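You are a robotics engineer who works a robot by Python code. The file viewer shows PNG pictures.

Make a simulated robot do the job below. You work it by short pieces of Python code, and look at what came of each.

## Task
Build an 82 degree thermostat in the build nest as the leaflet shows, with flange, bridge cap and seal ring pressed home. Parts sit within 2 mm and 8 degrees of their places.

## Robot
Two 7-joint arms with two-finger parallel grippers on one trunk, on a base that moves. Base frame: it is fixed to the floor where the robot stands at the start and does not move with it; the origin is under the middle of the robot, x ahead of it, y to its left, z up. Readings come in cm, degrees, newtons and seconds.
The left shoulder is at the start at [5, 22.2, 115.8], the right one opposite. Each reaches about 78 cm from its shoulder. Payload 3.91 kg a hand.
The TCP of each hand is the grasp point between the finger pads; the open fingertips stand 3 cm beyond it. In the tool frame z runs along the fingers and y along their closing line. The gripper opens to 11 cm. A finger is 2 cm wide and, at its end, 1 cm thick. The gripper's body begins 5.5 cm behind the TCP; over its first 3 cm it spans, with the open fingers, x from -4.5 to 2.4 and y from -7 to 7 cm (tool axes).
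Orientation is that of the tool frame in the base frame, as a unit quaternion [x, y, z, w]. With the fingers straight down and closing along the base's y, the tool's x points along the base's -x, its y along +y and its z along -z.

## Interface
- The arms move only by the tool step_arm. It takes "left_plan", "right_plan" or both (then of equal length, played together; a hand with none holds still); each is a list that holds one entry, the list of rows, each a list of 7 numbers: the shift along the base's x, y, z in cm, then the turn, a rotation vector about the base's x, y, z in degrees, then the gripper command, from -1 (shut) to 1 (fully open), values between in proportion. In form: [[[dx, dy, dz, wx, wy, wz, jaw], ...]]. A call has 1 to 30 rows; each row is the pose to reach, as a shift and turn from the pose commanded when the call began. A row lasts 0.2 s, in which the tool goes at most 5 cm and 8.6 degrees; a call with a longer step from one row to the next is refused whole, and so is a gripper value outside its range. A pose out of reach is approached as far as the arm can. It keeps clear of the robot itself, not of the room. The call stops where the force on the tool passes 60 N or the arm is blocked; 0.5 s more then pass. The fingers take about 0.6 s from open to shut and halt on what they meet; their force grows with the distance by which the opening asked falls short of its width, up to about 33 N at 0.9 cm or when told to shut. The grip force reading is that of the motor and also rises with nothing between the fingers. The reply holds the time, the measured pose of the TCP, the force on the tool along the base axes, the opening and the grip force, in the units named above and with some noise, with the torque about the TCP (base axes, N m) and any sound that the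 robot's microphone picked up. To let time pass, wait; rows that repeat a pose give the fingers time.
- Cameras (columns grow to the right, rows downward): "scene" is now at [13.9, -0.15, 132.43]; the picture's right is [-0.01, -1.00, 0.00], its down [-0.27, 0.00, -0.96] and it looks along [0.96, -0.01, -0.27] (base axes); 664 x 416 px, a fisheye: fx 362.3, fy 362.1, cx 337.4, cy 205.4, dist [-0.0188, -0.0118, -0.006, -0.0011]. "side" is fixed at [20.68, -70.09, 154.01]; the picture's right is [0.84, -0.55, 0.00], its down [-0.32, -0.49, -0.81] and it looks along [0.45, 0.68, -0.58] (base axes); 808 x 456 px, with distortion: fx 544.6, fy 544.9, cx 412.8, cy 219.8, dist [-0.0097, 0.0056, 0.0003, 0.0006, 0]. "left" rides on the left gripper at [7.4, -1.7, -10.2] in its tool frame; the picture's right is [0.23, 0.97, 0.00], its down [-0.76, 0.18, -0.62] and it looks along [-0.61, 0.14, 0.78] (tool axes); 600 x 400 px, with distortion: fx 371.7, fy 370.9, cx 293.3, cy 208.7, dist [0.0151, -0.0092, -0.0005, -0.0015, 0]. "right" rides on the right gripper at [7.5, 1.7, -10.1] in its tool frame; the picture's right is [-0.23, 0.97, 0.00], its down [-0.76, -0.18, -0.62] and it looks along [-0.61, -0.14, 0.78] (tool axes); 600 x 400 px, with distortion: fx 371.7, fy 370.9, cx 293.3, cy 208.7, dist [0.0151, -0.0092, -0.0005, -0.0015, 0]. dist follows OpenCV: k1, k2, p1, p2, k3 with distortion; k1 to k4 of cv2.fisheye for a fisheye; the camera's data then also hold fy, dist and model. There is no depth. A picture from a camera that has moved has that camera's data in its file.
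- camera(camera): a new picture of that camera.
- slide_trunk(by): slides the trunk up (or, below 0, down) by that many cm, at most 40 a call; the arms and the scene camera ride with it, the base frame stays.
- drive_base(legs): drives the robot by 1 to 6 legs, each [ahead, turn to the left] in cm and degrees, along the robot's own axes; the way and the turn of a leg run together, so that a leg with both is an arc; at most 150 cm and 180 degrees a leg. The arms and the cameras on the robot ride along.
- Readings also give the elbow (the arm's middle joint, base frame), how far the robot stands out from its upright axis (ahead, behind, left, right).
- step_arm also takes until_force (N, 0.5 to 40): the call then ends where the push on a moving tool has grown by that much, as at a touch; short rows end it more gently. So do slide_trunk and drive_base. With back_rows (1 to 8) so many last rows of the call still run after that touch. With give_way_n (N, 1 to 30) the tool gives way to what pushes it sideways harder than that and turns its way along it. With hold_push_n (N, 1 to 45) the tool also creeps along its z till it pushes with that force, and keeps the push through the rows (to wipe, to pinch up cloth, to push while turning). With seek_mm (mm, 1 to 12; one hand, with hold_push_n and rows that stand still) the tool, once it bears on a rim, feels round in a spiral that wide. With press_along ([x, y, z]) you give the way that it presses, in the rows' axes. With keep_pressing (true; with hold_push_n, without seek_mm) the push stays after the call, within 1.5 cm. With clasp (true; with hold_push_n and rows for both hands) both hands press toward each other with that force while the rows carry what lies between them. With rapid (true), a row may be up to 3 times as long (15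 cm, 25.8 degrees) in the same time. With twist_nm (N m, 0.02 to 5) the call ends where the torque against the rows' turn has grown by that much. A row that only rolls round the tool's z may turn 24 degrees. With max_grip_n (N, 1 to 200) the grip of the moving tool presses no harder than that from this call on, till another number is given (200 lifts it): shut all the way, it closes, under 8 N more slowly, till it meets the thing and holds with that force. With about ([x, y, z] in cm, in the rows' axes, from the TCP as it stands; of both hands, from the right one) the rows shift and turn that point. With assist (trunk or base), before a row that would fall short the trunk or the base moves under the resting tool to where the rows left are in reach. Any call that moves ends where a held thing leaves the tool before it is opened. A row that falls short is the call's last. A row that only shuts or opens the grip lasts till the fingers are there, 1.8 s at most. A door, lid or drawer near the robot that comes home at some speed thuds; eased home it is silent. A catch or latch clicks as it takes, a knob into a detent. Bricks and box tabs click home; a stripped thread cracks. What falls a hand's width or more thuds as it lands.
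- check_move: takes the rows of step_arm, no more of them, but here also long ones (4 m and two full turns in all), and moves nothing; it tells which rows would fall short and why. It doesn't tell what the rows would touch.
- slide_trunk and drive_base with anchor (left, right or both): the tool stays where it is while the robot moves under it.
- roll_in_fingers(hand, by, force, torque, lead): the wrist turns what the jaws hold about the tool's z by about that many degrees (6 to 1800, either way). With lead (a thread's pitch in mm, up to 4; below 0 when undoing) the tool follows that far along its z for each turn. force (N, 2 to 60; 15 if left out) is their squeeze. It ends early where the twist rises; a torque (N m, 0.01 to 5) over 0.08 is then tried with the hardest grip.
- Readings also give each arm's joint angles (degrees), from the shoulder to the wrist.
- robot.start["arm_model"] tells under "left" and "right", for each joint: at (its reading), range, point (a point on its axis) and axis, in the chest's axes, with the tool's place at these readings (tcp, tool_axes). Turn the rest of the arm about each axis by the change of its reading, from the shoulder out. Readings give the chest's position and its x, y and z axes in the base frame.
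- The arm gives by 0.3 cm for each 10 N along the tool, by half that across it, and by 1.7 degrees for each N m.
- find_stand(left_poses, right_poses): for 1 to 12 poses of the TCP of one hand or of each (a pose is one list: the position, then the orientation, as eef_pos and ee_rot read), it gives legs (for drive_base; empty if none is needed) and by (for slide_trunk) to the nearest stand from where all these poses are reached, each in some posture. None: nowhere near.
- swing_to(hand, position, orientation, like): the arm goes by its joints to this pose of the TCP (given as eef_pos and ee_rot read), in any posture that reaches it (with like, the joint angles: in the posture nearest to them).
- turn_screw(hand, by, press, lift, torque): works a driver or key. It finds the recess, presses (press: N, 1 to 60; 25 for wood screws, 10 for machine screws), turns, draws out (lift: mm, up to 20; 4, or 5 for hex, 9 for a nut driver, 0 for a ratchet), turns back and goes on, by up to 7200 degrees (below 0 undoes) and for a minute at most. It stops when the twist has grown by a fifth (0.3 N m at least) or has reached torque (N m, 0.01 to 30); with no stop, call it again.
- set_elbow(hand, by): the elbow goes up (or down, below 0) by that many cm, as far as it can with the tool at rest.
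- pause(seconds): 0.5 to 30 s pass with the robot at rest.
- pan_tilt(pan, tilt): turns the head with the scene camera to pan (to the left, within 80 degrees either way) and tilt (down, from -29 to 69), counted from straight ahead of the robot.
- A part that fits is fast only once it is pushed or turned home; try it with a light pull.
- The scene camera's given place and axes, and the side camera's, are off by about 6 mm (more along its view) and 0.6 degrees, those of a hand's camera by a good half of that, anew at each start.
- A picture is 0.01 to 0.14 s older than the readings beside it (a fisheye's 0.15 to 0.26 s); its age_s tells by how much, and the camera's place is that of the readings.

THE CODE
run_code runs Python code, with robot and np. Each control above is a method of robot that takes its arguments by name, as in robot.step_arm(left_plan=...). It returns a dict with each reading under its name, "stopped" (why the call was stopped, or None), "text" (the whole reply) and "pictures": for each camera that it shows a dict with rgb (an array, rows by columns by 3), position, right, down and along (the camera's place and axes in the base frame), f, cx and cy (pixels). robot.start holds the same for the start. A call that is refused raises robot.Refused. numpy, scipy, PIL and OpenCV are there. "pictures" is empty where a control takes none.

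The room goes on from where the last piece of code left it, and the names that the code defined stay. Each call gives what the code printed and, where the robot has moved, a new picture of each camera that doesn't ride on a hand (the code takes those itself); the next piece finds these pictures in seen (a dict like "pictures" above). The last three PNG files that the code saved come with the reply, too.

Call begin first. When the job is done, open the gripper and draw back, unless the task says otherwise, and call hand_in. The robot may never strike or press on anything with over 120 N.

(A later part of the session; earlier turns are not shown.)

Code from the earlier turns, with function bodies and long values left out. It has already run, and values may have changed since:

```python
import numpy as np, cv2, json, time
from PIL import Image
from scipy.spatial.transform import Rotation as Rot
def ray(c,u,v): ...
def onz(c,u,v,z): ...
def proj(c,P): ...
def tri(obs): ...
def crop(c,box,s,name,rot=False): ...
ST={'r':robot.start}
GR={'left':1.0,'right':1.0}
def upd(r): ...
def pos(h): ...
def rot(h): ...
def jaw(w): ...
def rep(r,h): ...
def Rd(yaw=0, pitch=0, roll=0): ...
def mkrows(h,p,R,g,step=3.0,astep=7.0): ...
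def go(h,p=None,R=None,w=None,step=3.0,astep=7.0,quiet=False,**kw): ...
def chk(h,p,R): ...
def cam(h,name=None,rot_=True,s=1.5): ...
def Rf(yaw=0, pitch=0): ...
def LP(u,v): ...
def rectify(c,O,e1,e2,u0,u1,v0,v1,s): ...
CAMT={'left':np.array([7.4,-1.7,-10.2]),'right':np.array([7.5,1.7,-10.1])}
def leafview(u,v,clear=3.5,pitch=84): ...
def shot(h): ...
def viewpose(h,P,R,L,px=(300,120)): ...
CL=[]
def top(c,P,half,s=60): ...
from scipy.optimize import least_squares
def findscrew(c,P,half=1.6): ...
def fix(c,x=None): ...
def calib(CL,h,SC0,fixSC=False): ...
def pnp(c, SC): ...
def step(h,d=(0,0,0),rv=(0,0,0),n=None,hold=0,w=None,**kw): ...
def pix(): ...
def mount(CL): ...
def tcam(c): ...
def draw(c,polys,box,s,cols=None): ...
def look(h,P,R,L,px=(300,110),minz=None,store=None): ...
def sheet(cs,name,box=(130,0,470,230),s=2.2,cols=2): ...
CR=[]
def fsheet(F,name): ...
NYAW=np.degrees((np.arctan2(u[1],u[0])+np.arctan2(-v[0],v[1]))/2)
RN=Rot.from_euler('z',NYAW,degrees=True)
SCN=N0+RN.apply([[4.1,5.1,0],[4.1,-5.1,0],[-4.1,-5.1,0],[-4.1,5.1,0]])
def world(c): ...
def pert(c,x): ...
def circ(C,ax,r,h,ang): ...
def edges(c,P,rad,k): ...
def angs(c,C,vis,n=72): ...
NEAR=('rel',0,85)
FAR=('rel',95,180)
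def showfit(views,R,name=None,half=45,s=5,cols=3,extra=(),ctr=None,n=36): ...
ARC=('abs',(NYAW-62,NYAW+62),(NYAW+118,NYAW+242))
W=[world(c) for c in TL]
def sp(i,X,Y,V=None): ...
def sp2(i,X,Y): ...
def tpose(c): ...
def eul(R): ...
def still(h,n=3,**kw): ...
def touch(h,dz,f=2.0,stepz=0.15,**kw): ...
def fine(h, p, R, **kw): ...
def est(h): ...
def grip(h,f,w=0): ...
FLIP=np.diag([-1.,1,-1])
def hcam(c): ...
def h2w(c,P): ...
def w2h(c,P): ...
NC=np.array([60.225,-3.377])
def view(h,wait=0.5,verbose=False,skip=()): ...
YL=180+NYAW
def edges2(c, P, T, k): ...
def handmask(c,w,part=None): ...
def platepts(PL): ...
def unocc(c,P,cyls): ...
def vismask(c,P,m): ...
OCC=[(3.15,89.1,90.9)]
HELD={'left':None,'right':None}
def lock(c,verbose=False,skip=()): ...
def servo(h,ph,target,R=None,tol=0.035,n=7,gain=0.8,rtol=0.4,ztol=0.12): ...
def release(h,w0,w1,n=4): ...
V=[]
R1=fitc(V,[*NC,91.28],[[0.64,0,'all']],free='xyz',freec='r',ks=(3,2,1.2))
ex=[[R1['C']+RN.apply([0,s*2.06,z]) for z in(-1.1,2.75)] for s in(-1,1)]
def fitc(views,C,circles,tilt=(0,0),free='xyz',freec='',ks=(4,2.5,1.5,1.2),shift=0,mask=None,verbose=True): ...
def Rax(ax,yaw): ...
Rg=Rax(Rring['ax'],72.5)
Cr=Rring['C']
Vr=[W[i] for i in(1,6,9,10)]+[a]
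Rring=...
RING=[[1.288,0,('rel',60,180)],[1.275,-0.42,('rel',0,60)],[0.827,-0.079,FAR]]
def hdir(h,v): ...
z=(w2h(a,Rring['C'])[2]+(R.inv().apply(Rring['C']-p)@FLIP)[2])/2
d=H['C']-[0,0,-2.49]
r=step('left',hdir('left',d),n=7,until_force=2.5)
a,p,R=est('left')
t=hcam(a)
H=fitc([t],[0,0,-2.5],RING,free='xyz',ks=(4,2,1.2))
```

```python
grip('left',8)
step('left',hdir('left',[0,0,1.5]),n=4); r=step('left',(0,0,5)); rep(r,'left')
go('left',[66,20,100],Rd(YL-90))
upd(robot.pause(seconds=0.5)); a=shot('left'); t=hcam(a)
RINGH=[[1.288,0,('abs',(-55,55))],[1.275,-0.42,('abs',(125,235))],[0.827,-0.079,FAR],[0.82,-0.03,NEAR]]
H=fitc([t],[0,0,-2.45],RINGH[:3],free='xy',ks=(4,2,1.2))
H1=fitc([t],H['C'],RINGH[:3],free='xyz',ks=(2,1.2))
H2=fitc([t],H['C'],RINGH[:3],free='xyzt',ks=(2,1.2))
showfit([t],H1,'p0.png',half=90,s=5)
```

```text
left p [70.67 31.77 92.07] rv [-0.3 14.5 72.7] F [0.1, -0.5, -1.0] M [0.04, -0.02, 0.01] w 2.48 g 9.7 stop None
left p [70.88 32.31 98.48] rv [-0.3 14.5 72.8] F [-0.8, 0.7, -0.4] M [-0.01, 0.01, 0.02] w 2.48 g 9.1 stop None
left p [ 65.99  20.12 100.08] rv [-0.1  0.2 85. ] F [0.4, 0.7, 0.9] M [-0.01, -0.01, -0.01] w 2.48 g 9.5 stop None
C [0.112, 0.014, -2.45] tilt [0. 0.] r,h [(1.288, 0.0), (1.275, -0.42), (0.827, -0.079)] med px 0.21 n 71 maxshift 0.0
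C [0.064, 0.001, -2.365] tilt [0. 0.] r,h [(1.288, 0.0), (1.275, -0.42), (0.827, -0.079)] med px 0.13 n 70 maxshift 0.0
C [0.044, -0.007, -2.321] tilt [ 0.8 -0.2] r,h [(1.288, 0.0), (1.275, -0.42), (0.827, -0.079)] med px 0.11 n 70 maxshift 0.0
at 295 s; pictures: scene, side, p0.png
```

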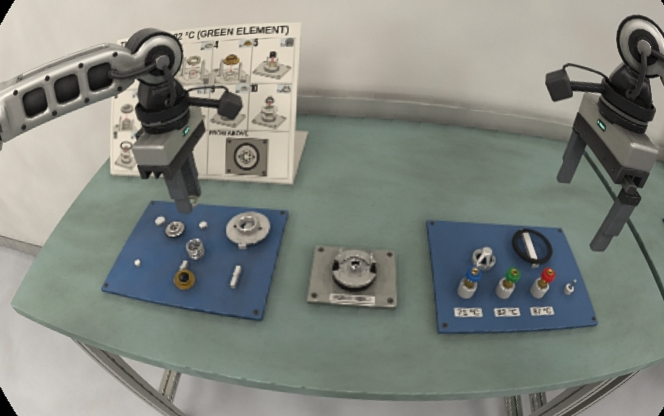

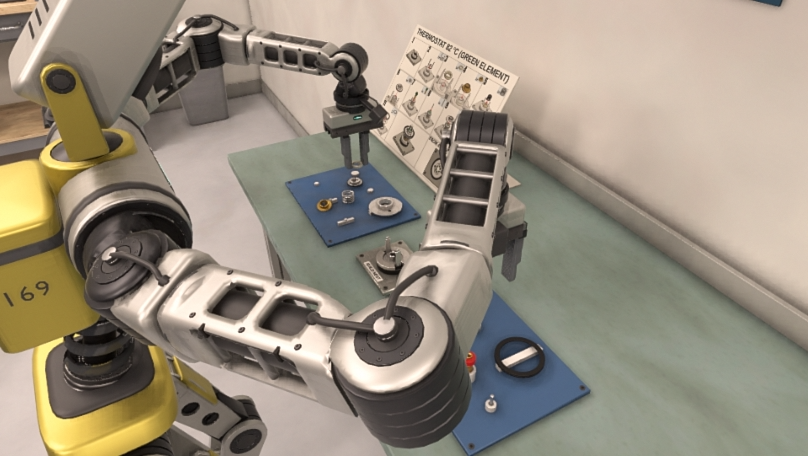

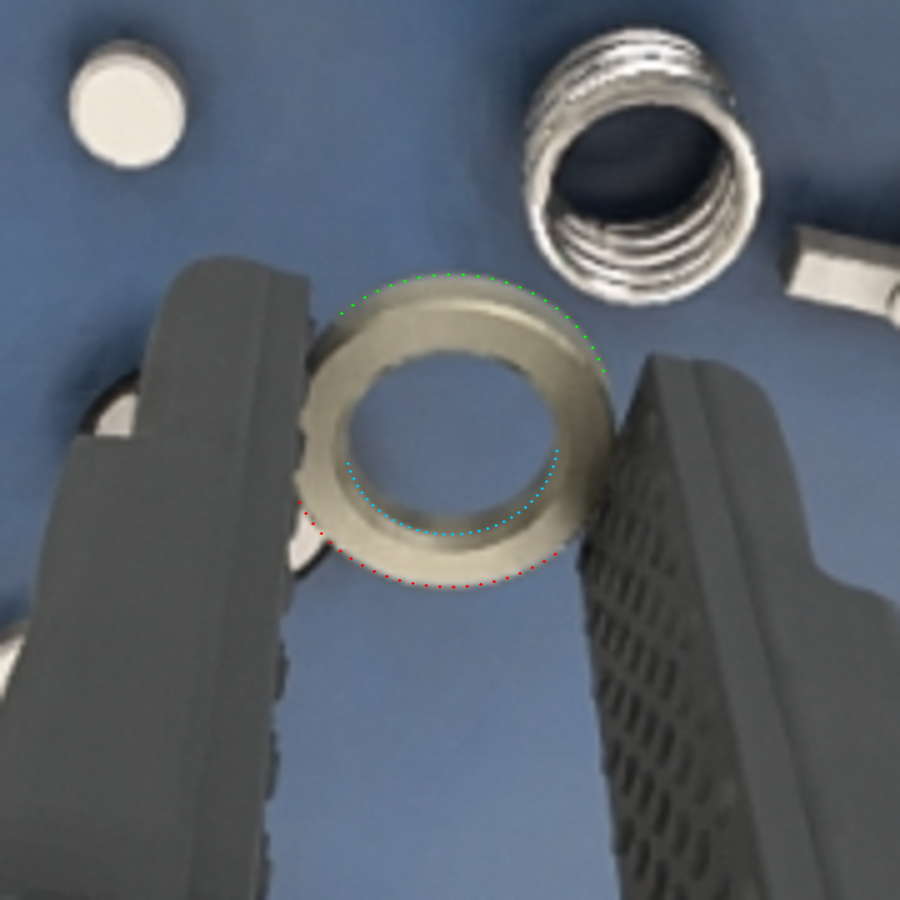

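```python
for yaw,pit,L in [(-255,38,33),(-240,38,33),(-270,38,33),(60,38,33)]:
    R=Rd(yaw,pit); p=viewpose('right',[60.25,-3.4,92],R,L,(300,110)); print(yaw,p,'cam',p+R.apply(CAMT['right']))
go('right',[60,-28,110],Rd(-180),quiet=True)
go('right',[60,-28,110],Rd(-245),quiet=True); print(ST['r']['right_joint angles'])
ROBS=Rd(-245,36); POBS=viewpose('right',[60.25,-3.4,92],ROBS,33,(300,110)); print(POBS,chk('right',POBS,ROBS))
```

```text
-255 [ 63.94 -19.82 104.34] cam [ 65.44 -31.97 107.68]
-240 [ 68.07 -18.3  104.34] cam [ 72.66 -29.65 107.68]
-270 [ 59.57 -20.21 104.34] cam [ 57.87 -32.34 107.68]
60 [ 51.25 -17.62 104.34] cam [ 43.72 -27.27 107.68]
[120.0, 55.6, -107.4, 99.7, -72.5, 95.0, 107.3]
[ 66.55 -18.53 104.91] every row is in reach
at 301 s; pictures: scene, side
```

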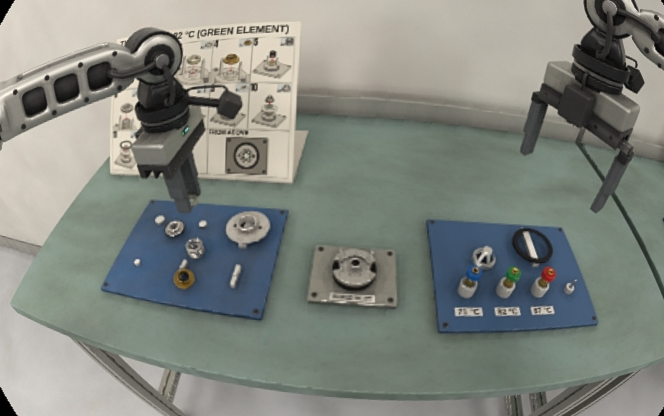

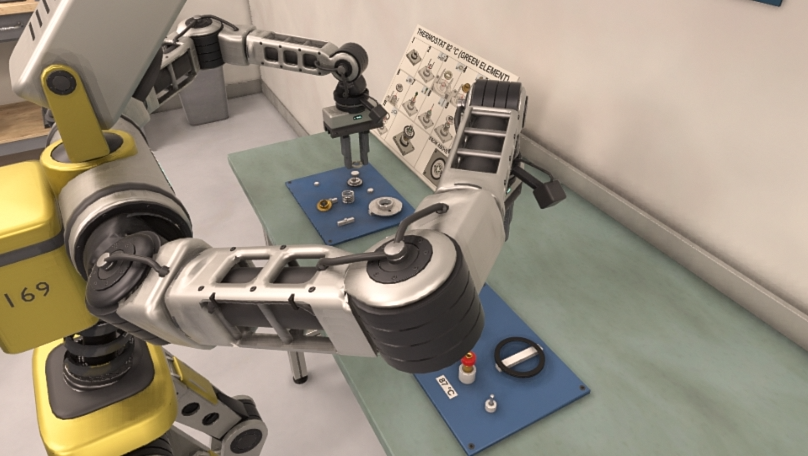

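```python
go('right',POBS,ROBS); print(ST['r']['right_joint angles'],ST['r']['right_elbow'])
ob0=view('right',verbose=True)
Rb=fitc(V+[ob0],[60.26,-3.42,91.5],[[0.62,0,'all',(0,1)],[0.76,0,FAR,(2,)]],free='xyz',freec='',ks=(2,1.2))
Rb['circles']=[[0.62,0,'all'],[0.76,0,'all'],[1.78,-0.9,FAR]]
ex=[[Rb['C']+RN.apply([0,s*2.06,z]) for z in(-1.1,2.75)] for s in(-1,1)]
showfit([ob0],Rb,'p1.png',half=50,s=8,extra=ex,n=12)
YS=YL-90
HELD['left']=(1.4,2.3,3.0)
go('left',[60.25,-3.2,99.5],Rd(YS))
phR=np.array([0.08,0.005,-2.85])
a=servo('left',phR,[60.26,-3.42,94.8],Rd(YS),n=3,tol=0.08)
ob=lock(shot('right'),True)
Ct=h2w(a,[0.08,0.005,-2.4]); print(Ct)
Rr=fitc([a,ob],Ct,[[1.288,0,('rel',130,180),(0,)],[1.275,-0.42,('rel',0,50)],[0.827,-0.079,FAR]],free='xyz',ks=(3,2,1.2)); print(w2h(a,Rr['C']))
showfit([a,ob],Rr,'p0.png',half=50,s=7)
```

```text
right p [ 66.76 -18.5  104.94] rv [ -0.3 -35.6 115.1] F [-0.5, -0.1, 0.1] M [0.01, -0.01, 0.02] w 11.0 g 0.1 stop None
[98.3, 40.5, -98.8, 68.9, -47.3, 87.6, 91.5] [44.72, -40.13, 120.52]
lock (3, 93) [ 0.11  0.02 -0.16  0.24  0.23  0.32] med 0.18
C [60.266, -3.426, 91.537] tilt [0. 0.] r,h [(0.62, 0.0), (0.76, 0.0)] med px 0.26 n 167 maxshift 0.0
left p [60.14 -3.48 99.35] rv [ 0.2 -0.3 85.4] F [-0.6, 0.0, -0.2] M [-0.01, 0.02, -0.02] w 2.48 g 9.1 stop None
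  0 (0, 65) err [0.243, -0.027, -2.026] rv [-0.22 -0.06 -0.21] tcp [60.02 -3.48 99.68]
  1 (0, 63) err [-0.0, -0.016, 0.016] rv [-0.23 -0.03 -0.2 ] tcp [60.26 -3.5  97.63]
lock (3, 85) [ 0.19  0.05 -0.11  0.14  0.31  0.41] med 0.19
[60.26 -3.41 95.23]
C [60.253, -3.253, 94.997] tilt [0. 0.] r,h [(1.288, 0.0), (1.275, -0.42), (0.827, -0.079)] med px 0.42 n 101 maxshift 0.0
[ 0.23  0.03 -2.64]
at 307 s; pictures: scene, side, p1.png, p0.png
```

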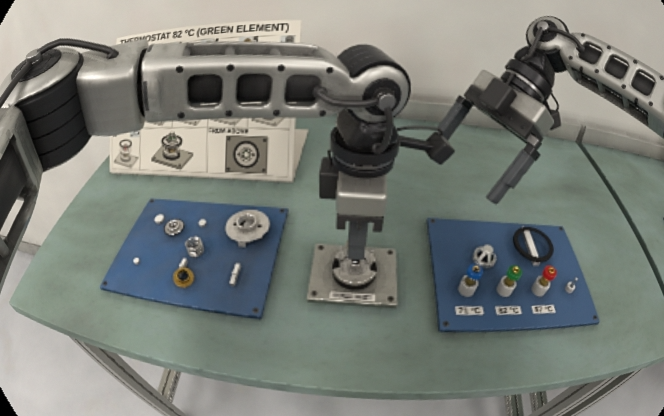

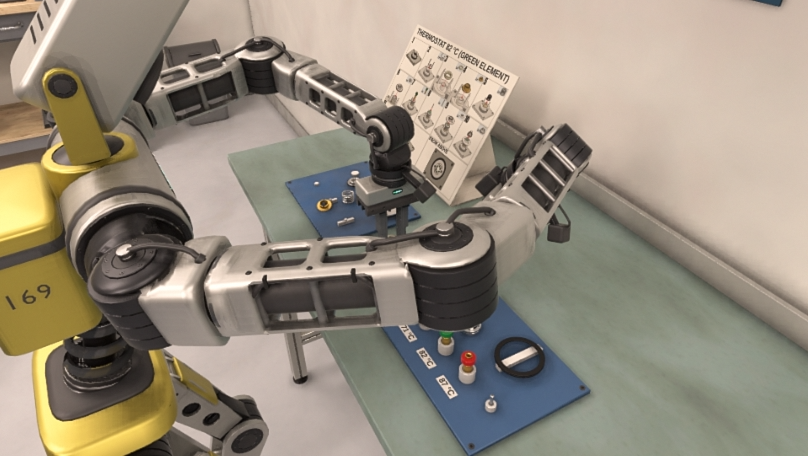

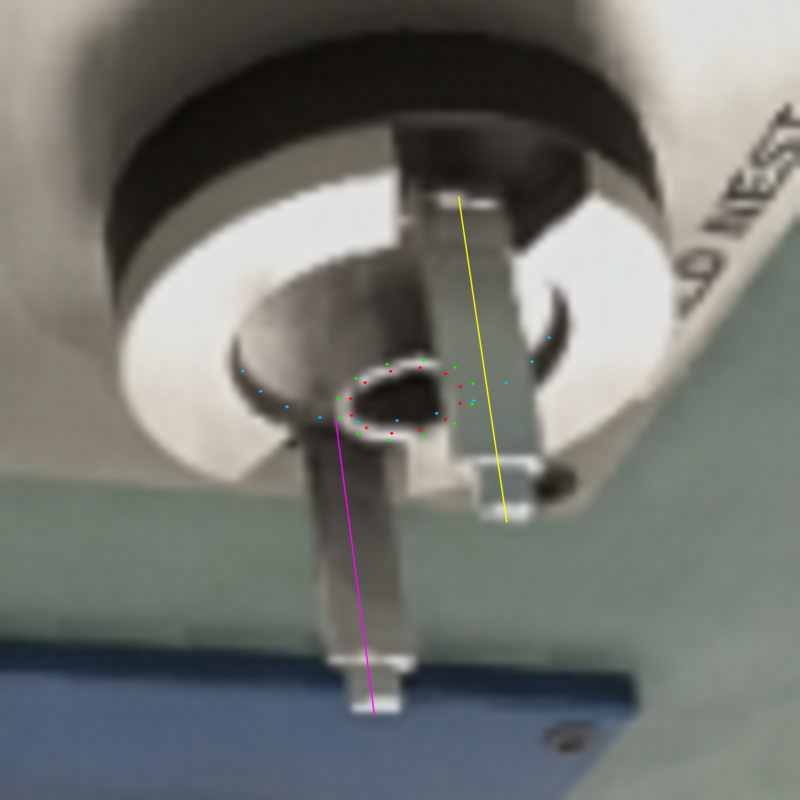

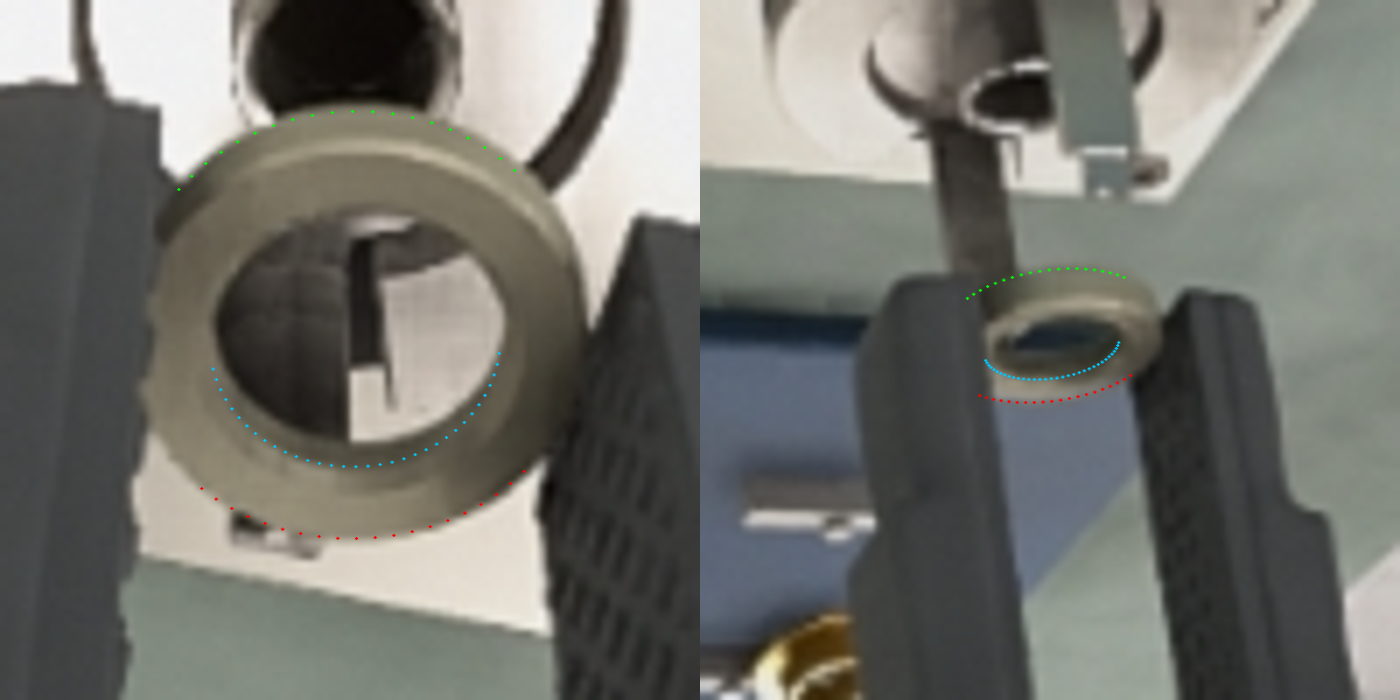

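```python
def lock0(c):
    w=world(c); ob=[]
    for j in range(4):
        uv,q=findscrew(w,SCN[j],1.2)
        if uv is not None and q>0.85: ob.append((j,uv))
    f=lambda x: np.concatenate([(proj(pert(w,x),SCN[j])[0]-uv)/0.15 for j,uv in ob]+[x[:3]/0.1,x[3:]/0.15])
    d=pert(w,least_squares(f,np.zeros(6)).x); d['n']=len(ob); return d
LV=[lock0(c) for c in CL+CR]; LV=[c for c in LV if c['n']==4]; print(len(LV))
for mode in('near','far'):
    X=np.array([5.0,6.0,89.0])
    for k in(3,1.5):
        D=[]
        for c in LV:
            P,T,Nn=platepts(X); e,n,ok=edges2(c,P,T,k); ok&=vismask(c,P,handmask(c,11))&unocc(c,P,[(3.2,89.1,90.9)])
            out=((c['position']-P)*Nn).sum(1)
            ok&=(out<-0.5) if mode=='far' else (out>5)
            D.append((c,e,n,ok))
        f=lambda x:np.concatenate([((proj(c,platepts(x)[0])-e)*n).sum(1)[ok] for c,e,n,ok in D])
        o=least_squares(f,X,loss='cauchy',f_scale=0.4); X=o.x; print(mode,np.round(X,3).tolist(),np.median(np.abs(o.fun)),np.percentile(np.abs(o.fun),90),len(o.fun))
PL=X
Rn=fitc(LV,[60.22,-3.38,90.86],[[3.07,0,ARC],[1.876,0,ARC]],freec='r',ks=(1.5,1.2))
crop(a,(0,0,600,400),2,'p0.png')
```

```text
21
near [4.977, 5.918, 88.873] 0.18878503107079575 2.7509435167143788 162
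near [4.989, 5.962, 88.902] 0.1216448070052972 0.3287432380412195 194
far [4.879, 5.881, 89.04] 0.17162669333652836 1.1862070061597472 1170
far [4.876, 5.878, 89.048] 0.15093802345923807 0.5374905753058727 1091
C [60.215, -3.384, 90.855] tilt [0. 0.] r,h [(3.078, 0.0), (1.874, 0.0)] med px 0.21 n 1999 maxshift 0.0
at 307 s; pictures: p0.png
```

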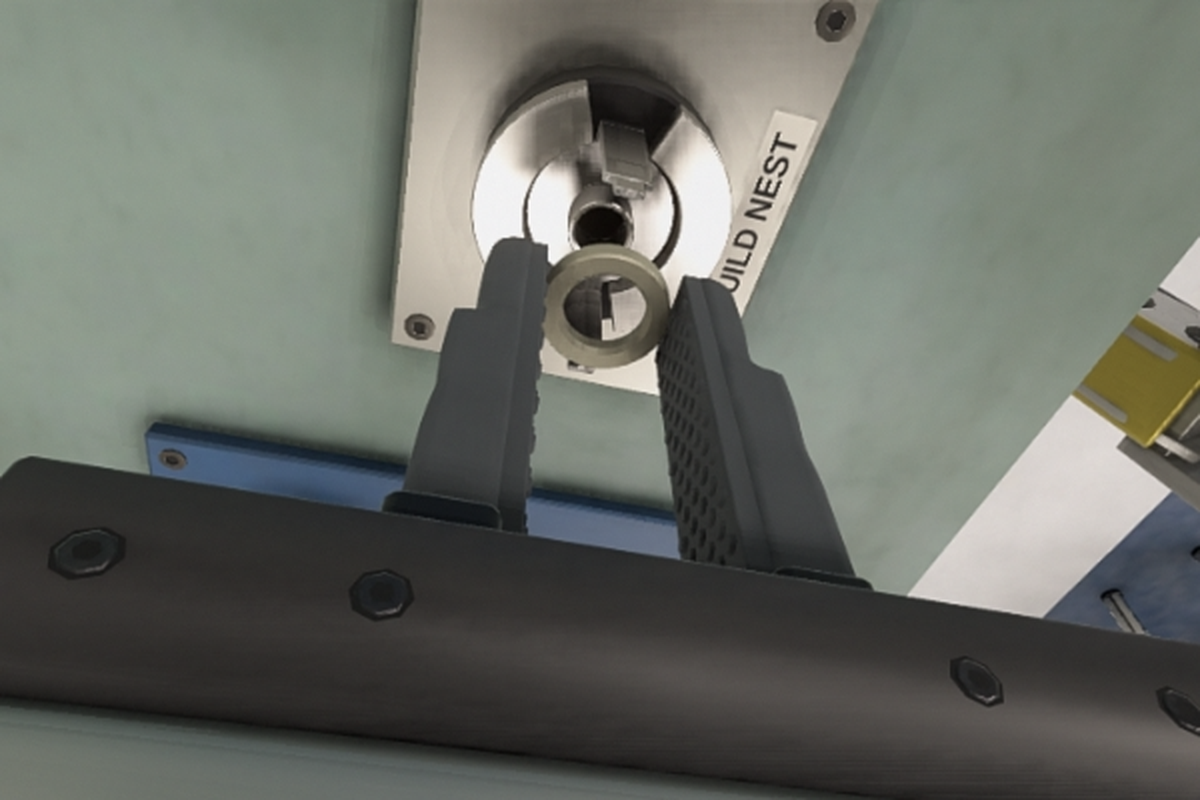

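```python
PLF=np.array([4.876,5.878,89.048]);PLN=np.array([4.989,5.962,88.902])
def lock(c,verbose=False,skip=()):
    c=c.get('raw',c); h=c['h']
    c.setdefault('w',ST['r'][h+'_gripper_width']); c.setdefault('held',HELD[h])
    w=world(c); m=handmask(c,c['w'],c['held']); ob=[]
    for j in range(4):
        if j in skip: continue
        ring=SCN[j]+np.array([[0.25,0,0],[-.25,0,0],[0,.25,0],[0,-.25,0]])
        if not(vismask(w,ring,m).all() and unocc(w,ring,OCC).all()): continue
        uv,q=findscrew(w,SCN[j],1.2)
        if uv is not None and q>0.86: ob.append((j,uv))
    P,T,Nn=platepts(PLF); out=((w['position']-P)*Nn).sum(1)
    P=np.where((out>0)[:,None],platepts(PLN)[0],P); vis=unocc(w,P,OCC)&((out<-0.5)|(out>5))
    an=np.r_[np.arange(-62,63,5),np.arange(118,243,5)]+NYAW
    Pc,rad=circ([60.215,-3.384,90.855],[0,0,1],3.078,0,an)
    vis=np.r_[vis,unocc(w,Pc,OCC[1:])]; P=np.r_[P,Pc]; T=np.r_[T,np.cross([0,0,1],rad)]
    x=np.zeros(6)
    def solve(x,E):
        for it in range(3 if E else 1):
            if E:
                Pe,e,n=E; r0=((proj(pert(w,x),Pe)-e)*n).sum(1); wt=1/np.sqrt(1+(r0/(1.5 if it==0 else 0.35))**2)
            def f(x):
                q=pert(w,x); o=[(proj(q,SCN[j])[0]-uv)/0.15 for j,uv in ob]+[x[:3]/0.08,x[3:]/0.15]
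                if E: o.append(((proj(q,Pe)-e)*n).sum(1)*wt/0.8)
                return np.concatenate(o)
            x=least_squares(f,x,method='lm').x
        return x
    if ob: x=solve(x,None)
    for k in((2.0,1.3) if len(ob)>1 else (4,2.0,1.3)):
        q=pert(w,x); e,n,ok=edges2(q,P,T,k); w['_g']=q['_g']; ok&=vis&vismask(q,P,m)
        if ok.sum()>5: x=solve(x,(P[ok],e[ok],n[ok]))
    d=pert(w,x); d['n']=(len(ob),int(ok.sum())); d['dx']=x
    if verbose: print('lock',d['n'],np.round(x,2),'med',np.round(np.median(np.abs(((proj(d,P)-e)*n).sum(1)[ok])),2) if ok.sum() else None)
    return d
NC=np.array([60.215,-3.384])
for v_ in V: v_['raw']['w']=9; v_['raw']['held']=None
V=[lock(v_,True) for v_ in V]; ob0=lock(ob0,True)
Rb=fitc(V+[ob0],[60.26,-3.42,91.5],[[0.62,0,'all',(0,1)],[0.76,0,FAR,(2,)]],free='xyz',freec='',ks=(2,1.2))
a=lock(a,True); ob=lock(ob,True); print(tpose(a)[0],pos('left'))
Ct=h2w(a,[0.08,0.005,-2.4]); print(Ct)
Rr=fitc([a,ob],Ct,[[1.288,0,('rel',130,180)],[1.275,-0.42,('rel',0,40)],[0.827,-0.079,FAR,(1,)]],free='xyz',ks=(3,2,1.2)); print(w2h(a,Rr['C']))
showfit([a,ob],Rr,'p0.png',half=50,s=7)
```

```text
lock (3, 61) [-0.    0.04 -0.   -0.01 -0.03 -0.04] med 0.11
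lock (3, 92) [-0.07  0.04 -0.02  0.02  0.19  0.03] med 0.25
lock (3, 95) [ 0.09  0.01 -0.14  0.22  0.2   0.3 ] med 0.2
C [60.275, -3.419, 91.535] tilt [0. 0.] r,h [(0.62, 0.0), (0.76, 0.0)] med px 0.22 n 168 maxshift 0.0
lock (0, 70) [-0.01 -0.09 -0.02 -0.06 -0.01  0.1 ] med 0.15
lock (3, 88) [ 0.17  0.03 -0.1   0.16  0.26  0.39] med 0.27
[60.26 -3.48 97.5 ] [60.34 -3.38 97.57]
[60.25 -3.39 95.1 ]
C [60.243, -3.35, 95.029] tilt [0. 0.] r,h [(1.288, 0.0), (1.275, -0.42), (0.827, -0.079)] med px 0.16 n 89 maxshift 0.0
[ 0.12  0.02 -2.48]
at 307 s; pictures: p0.png
```

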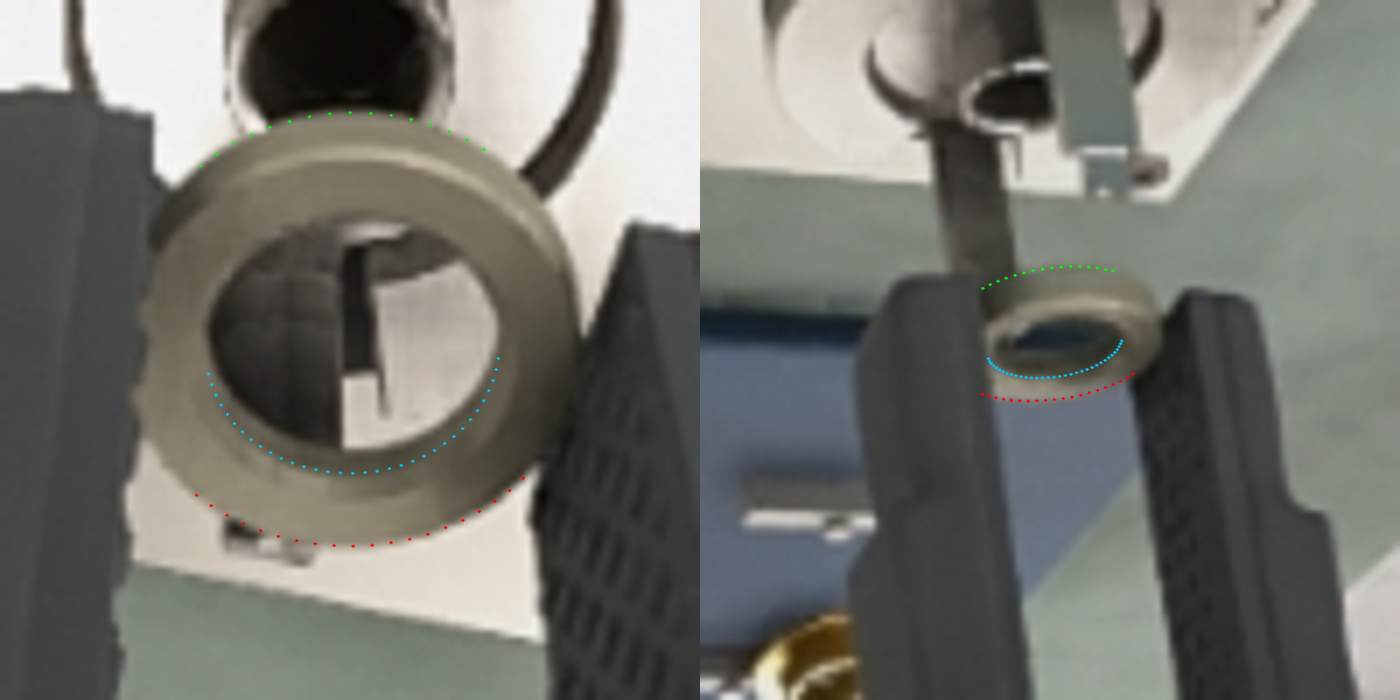

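```python
BOSS=np.array([60.27,-3.42])
phR=np.array([0.11,0.015,-2.9])
r=step('left',(0.02,-0.06,-2.7),n=6,until_force=3); rep(r,'left')
a=servo('left',phR,[*BOSS,91.8],Rd(YS),n=5,tol=0.05)
r=touch('left',0.85,f=2.0,stepz=0.07)
a=view('left'); print(h2w(a,phR)-[*BOSS,0]); rep(ST['r'],'left')
ob=lock(shot('right'))
def both(a,ob,name='p0.png',z=92,ha=70,hb=45):
    ims=[]
    for c,hh in((a,ha),(ob,hb)):
        u,v=np.round(proj(c,[*NC,z])[0]).astype(int); im=draw(c,[],(u-hh,v-hh,u+hh,v+hh),700/(2*hh)); im=cv2.resize(im,(700,700))
        ims.append(im[::-1,::-1] if c is ob else im)
    Image.fromarray(np.hstack(ims)).save(name)
both(a,ob)
```

```text
left p [60.48 -3.55 94.79] rv [ 0.1 -0.2 85.4] F [1.0, 0.4, -0.5] M [-0.02, -0.01, -0.01] w 2.48 g 9.3 stop None
  0 (1, 47) err [-0.146, 0.006, 0.063] rv [-0.15 -0.14 -0.22] tcp [60.43 -3.54 94.64]
  1 (1, 46) err [-0.06, -0.009, 0.048] rv [-0.03 -0.22 -0.34] tcp [60.35 -3.52 94.65]
  2 (1, 49) err [0.038, -0.001, 0.081] rv [-0.23 -0.23  0.26] tcp [60.25 -3.54 94.62]
left p [60.3  -3.55 93.76] rv [ 0.1 -0.2 85.1] F [-0.6, -0.4, 0.6] M [0.0, -0.05, 0.02] w 2.48 g 8.9 stop stopped in row 13 (left hand): the force on the tool changed by as much as was asked; the commanded pose now lies on the row's line, as far along as the tool got
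[-0.07  0.03 90.87]
left p [60.3  -3.55 93.76] rv [ 0.1 -0.2 85.1] F [0.4, 0.7, -0.1] M [0.0, 0.0, 0.03] w 2.48 g 9.5 stop None
at 316 s; pictures: scene, side, p0.png
```

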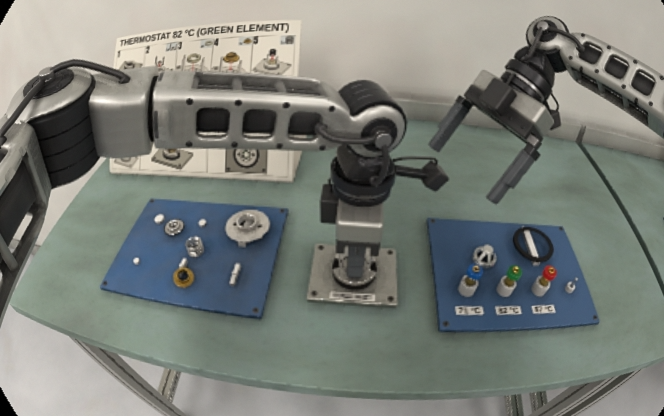

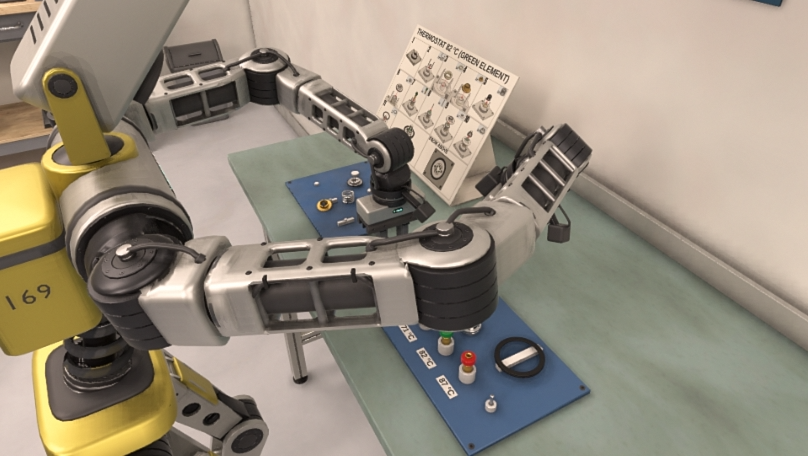

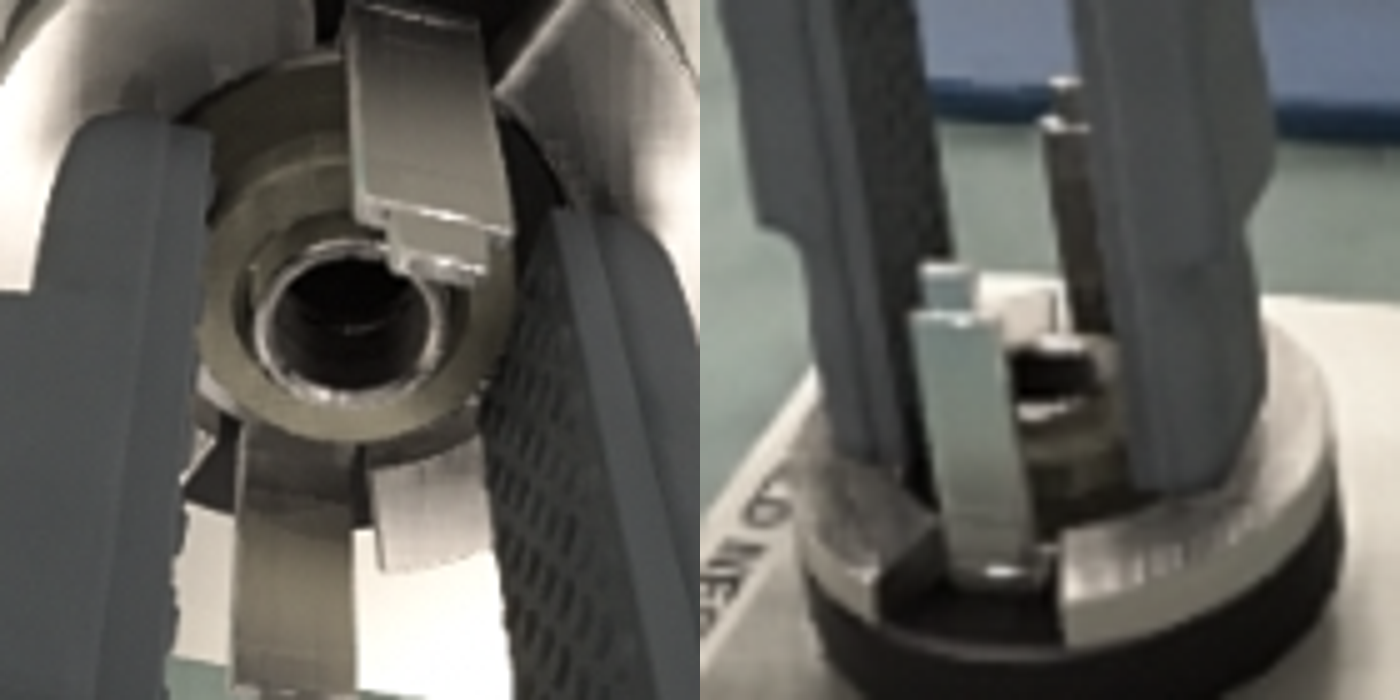

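```python
step('left',(0,0,0.08))
release('left',2.5,4.0,3); HELD['left']=None
r=step('left',(0,0,4.5),n=5); rep(r,'left')
step('left',(0,0,1.5),w=8)
a=view('left'); ob=lock(shot('right')); both(a,ob)
Rq=fitc([a,ob],[*BOSS,91.0],[[1.288,0,('rel',100,160)]],free='xyz',ks=(3,2,1.2))
Rb=fitc([a],[*BOSS,91.53],[[0.62,0,'all']],free='xy',ks=(3,2,1.2))
Vs=[W[i] for i in(2,3,5,8,11)]
SEAT=[[0.825,0,'all'],[1.54,-0.72,('rel',0,115)]]
Rseat=fitc(Vs,[57.84,20.82,90.18],SEAT,tilt=(-12,-16),free='xyzt',freec='rh',shift=1,ks=(4,3,2,1.2)); print(Rseat['sh'])
Rseat['circles'].append([1.0,0,'all'])
showfit(Vs,Rseat,'p1.png',half=40,s=5)
```

```text
left p [60.36 -3.48 93.87] rv [-0.3 -0.3 84.9] F [0.2, 0.6, -0.7] M [0.0, 0.01, -0.03] w 4.0 g 0.0 stop None
left p [60.19 -3.44 98.43] rv [-0.3 -0.3 84.9] F [0.0, -0.3, 0.5] M [-0.02, 0.02, 0.0] w 4.0 g 0.2 stop None
C [60.193, -3.435, 91.148] tilt [0. 0.] r,h [(1.288, 0.0)] med px 0.16 n 36 maxshift 0.0
C [60.2, -3.344, 91.53] tilt [0. 0.] r,h [(0.62, 0.0)] med px 0.14 n 72 maxshift 0.0
C [57.8, 20.796, 90.243] tilt [-11.8 -16.6] r,h [(0.828, 0.0), (1.547, -0.729)] med px 0.19 n 578 maxshift 1.5
[[-0.49 -0.13]
 [-0.78  1.21]
 [-0.53  0.99]
 [ 0.5  -1.4 ]
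 [-1.54  0.55]]
at 320 s; pictures: scene, side, p0.png, p1.png
```

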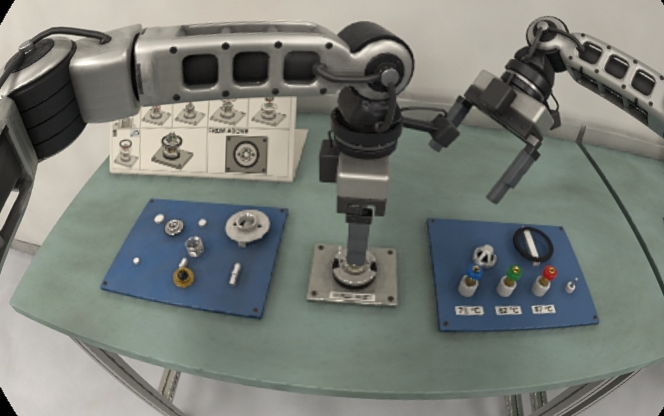

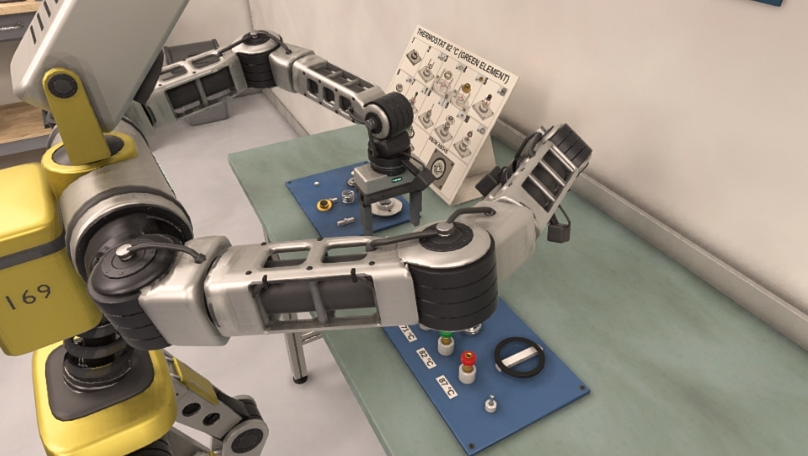

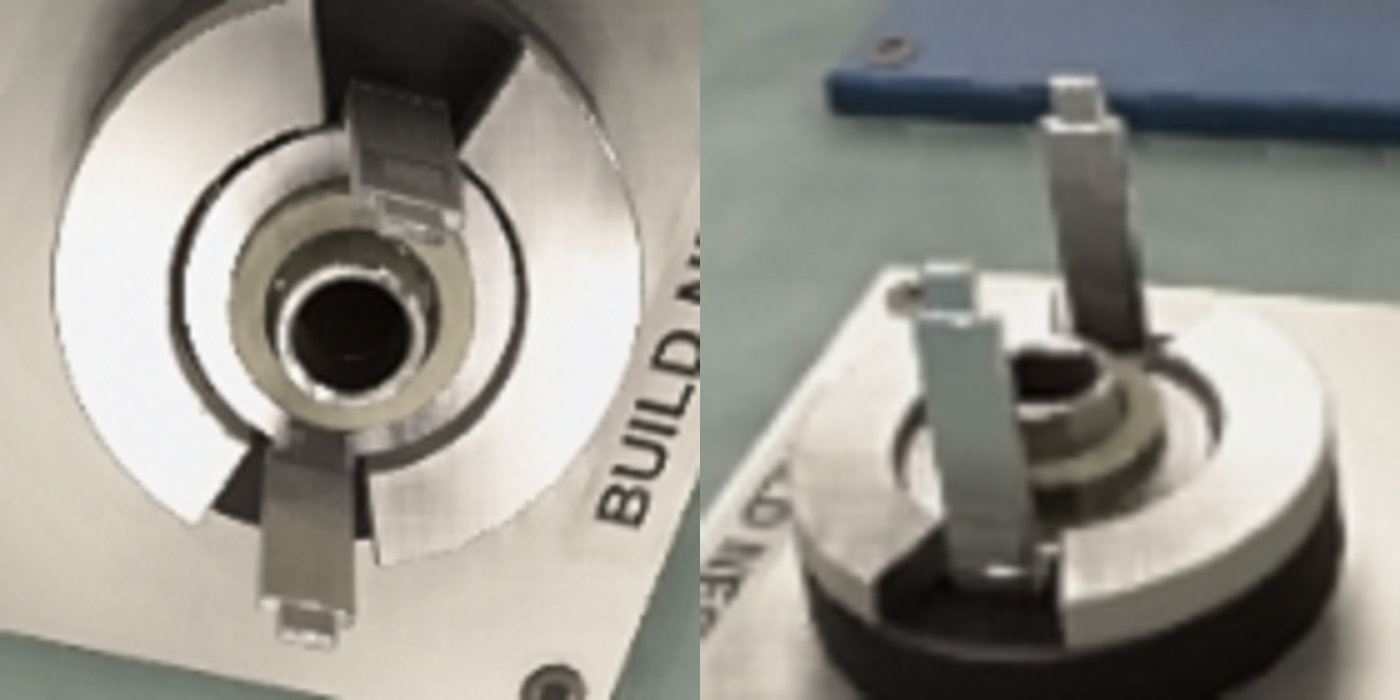

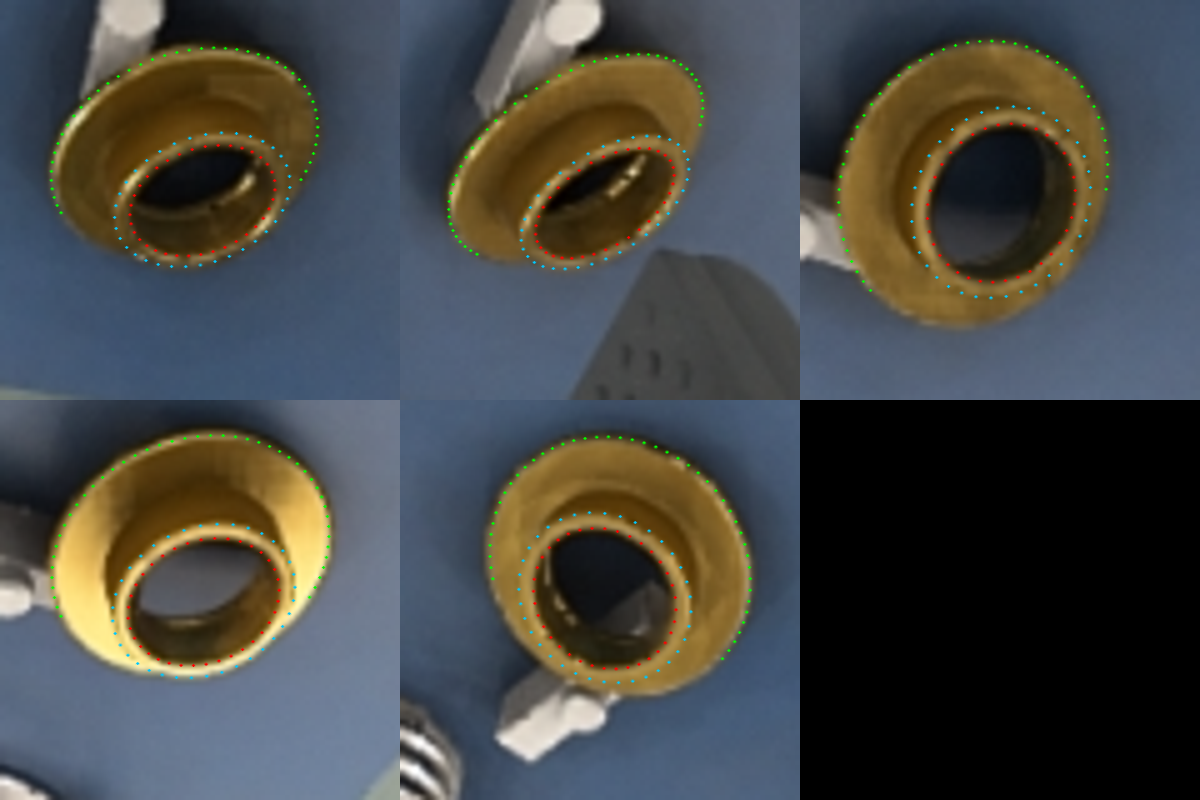

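```python
go('left',[59,8,102],Rd(75),quiet=True)
Rg=Rax(Rseat['ax'],55); Cs=Rseat['C']
go('left',Cs+Rseat['ax']*10,Rg,w=4.0)
go('left',Cs+Rseat['ax']*4.5,Rg)
a,p,R=est('left'); print(p,eul(R))
Vs=[W[i] for i in(2,3,5,8,11)]+[a]
Rseat=fitc(Vs,Cs,[[0.828,0,'all'],[1.547,-0.73,('rel',0,115)]],tilt=Rseat['tilt'],free='xyzt',shift=1,ks=(4,3,2,1.2)); print(Rseat['sh'])
t=hcam(a); z=(w2h(a,Rseat['C'])[2]+(R.inv().apply(Rseat['C']-p)@FLIP)[2])/2
SEATH=[[0.828,0,'all'],[1.547,-0.76,('rel',0,50)],[1.547,-0.69,('rel',130,180)]]
H=fitc([t],[*w2h(a,Rseat['C'])[:2],z],SEATH,free='xy',ks=(4,2,1.2)); H2=fitc([t],H['C'],SEATH,free='xyzt',ks=(2,1.2))
showfit([t],H,'p0.png',half=80,s=5)
```

```text
left p [55.73 17.82 99.62] rv [ -0.1 -20.4  55. ] F [-0.1, 0.4, 0.7] M [-0.03, -0.03, -0.03] w 5.91 g 0.1 stop None
left p [56.93 19.53 94.57] rv [  0.3 -19.7  55. ] F [0.6, 1.1, 0.0] M [-0.01, 0.0, -0.01] w 4.4 g 0.1 stop None
[56.87 19.5  94.49] [  0.32 -19.74  54.79]
C [57.805, 20.784, 90.23] tilt [-12.  -16.7] r,h [(0.828, 0.0), (1.547, -0.73)] med px 0.2 n 696 maxshift 1.4
[[-0.71  0.04]
 [-0.96  1.36]
 [-0.45  1.31]
 [ 0.54 -1.07]
 [-1.35  0.75]
 [-0.72 -0.78]]
C [0.106, -0.125, -4.527] tilt [0. 0.] r,h [(0.828, 0.0), (1.547, -0.76), (1.547, -0.69)] med px 0.26 n 106 maxshift 0.0
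C [0.066, -0.134, -4.433] tilt [1.6 1.4] r,h [(0.828, 0.0), (1.547, -0.76), (1.547, -0.69)] med px 0.26 n 108 maxshift 0.0
at 324 s; pictures: scene, side, p0.png
```

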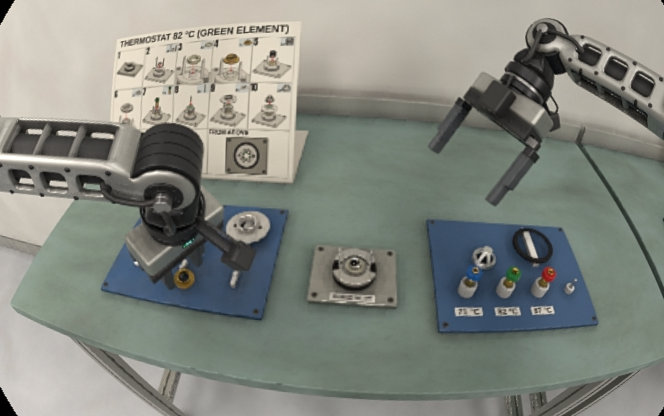

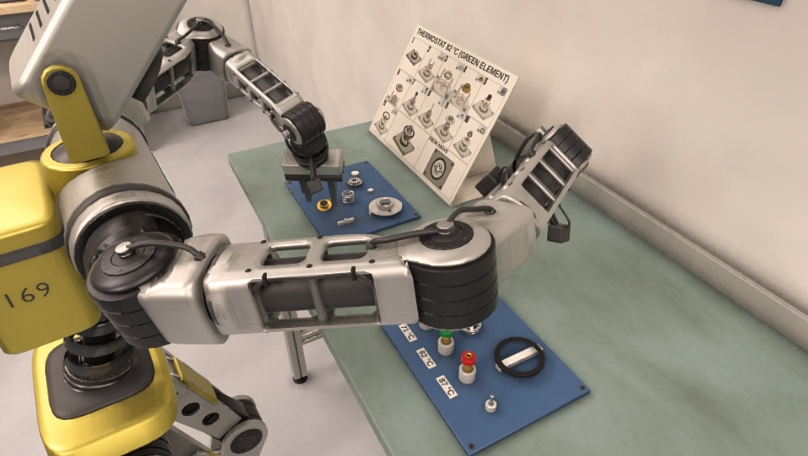

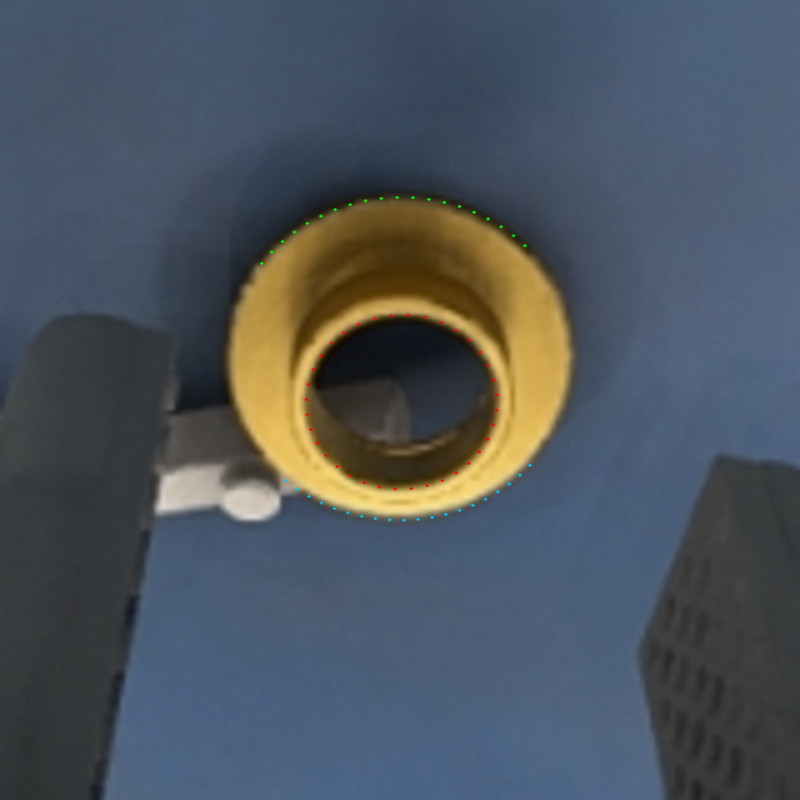

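```python
d=np.array([0.09,-0.13,-4.49])-[0,0,-3.2]
step('left',hdir('left',d),n=3,w=3.5,hold=1)
a,p,R=est('left'); t=hcam(a)
H=fitc([t],[0,0,-3.2],SEATH,free='xyz',ks=(4,2,1.2)); print(w2h(a,Rseat['C']),R.inv().apply(Rseat['C']-p)@FLIP)
z=np.mean([H['C'][2],w2h(a,Rseat['C'])[2],(R.inv().apply(Rseat['C']-p)@FLIP)[2]])
H=fitc([t],[*H['C'][:2],z],SEATH,free='xy',ks=(3,2,1.2))
d=H['C']-[0,0,-2.43]; print(d)
r=step('left',hdir('left',d),n=6,until_force=2.0); rep(r,'left')
grip('left',8)
step('left',hdir('left',[0,0,1.5]),n=4); r=step('left',(0,0,5)); rep(r,'left')
go('left',[59,10,100],Rd(YS))
upd(robot.pause(seconds=0.5)); a=shot('left'); t=hcam(a)
SEATG=[[0.828,0,'all'],[1.547,-0.76,('abs',(140,220))],[1.547,-0.69,('abs',(-30,30))]]
H=fitc([t],[0,0,-2.43],SEATG,free='xy',ks=(4,2,1.2))
H1=fitc([t],H['C'],SEATG,free='xyz',ks=(2,1.2))
H2=fitc([t],H['C'],SEATG,free='xyzt',ks=(2,1.2))
showfit([t],H,'p0.png',half=80,s=5)
```

```text
C [-0.047, 0.121, -3.239] tilt [0. 0.] r,h [(0.828, 0.0), (1.547, -0.76), (1.547, -0.69)] med px 0.45 n 108 maxshift 0.0
[-0.08  0.31 -3.28] [-0.09  0.27 -3.27]
C [-0.037, 0.124, -3.263] tilt [0. 0.] r,h [(0.828, 0.0), (1.547, -0.76), (1.547, -0.69)] med px 0.48 n 108 maxshift 0.0
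[-0.04  0.12 -0.83]
left p [57.54 20.17 92.52] rv [  0.4 -19.8  54.8] F [-0.3, -0.2, 0.6] M [-0.01, -0.02, 0.02] w 3.49 g 0.1 stop None
left p [57.53 20.16 92.57] rv [  0.2 -19.8  54.9] F [-0.9, -0.3, -0.4] M [0.02, 0.01, -0.01] w 1.91 g 7.5 stop None
left p [57.15 19.75 98.9 ] rv [  0.4 -19.8  54.9] F [0.6, 0.7, 0.7] M [-0.06, 0.03, -0.05] w 1.91 g 7.0 stop None
left p [59.11 10.13 99.83] rv [-0.2  0.1 85.4] F [-0.3, -0.6, -0.3] M [0.0, 0.01, 0.02] w 1.91 g 7.1 stop None
C [-0.083, 0.052, -2.43] tilt [0. 0.] r,h [(0.828, 0.0), (1.547, -0.76), (1.547, -0.69)] med px 0.32 n 89 maxshift 0.0
C [-0.061, 0.063, -2.474] tilt [0. 0.] r,h [(0.828, 0.0), (1.547, -0.76), (1.547, -0.69)] med px 0.32 n 88 maxshift 0.0
C [-0.089, 0.045, -2.41] tilt [ 0.8 -1.8] r,h [(0.828, 0.0), (1.547, -0.76), (1.547, -0.69)] med px 0.32 n 90 maxshift 0.0
at 334 s; pictures: scene, side, p0.png
```

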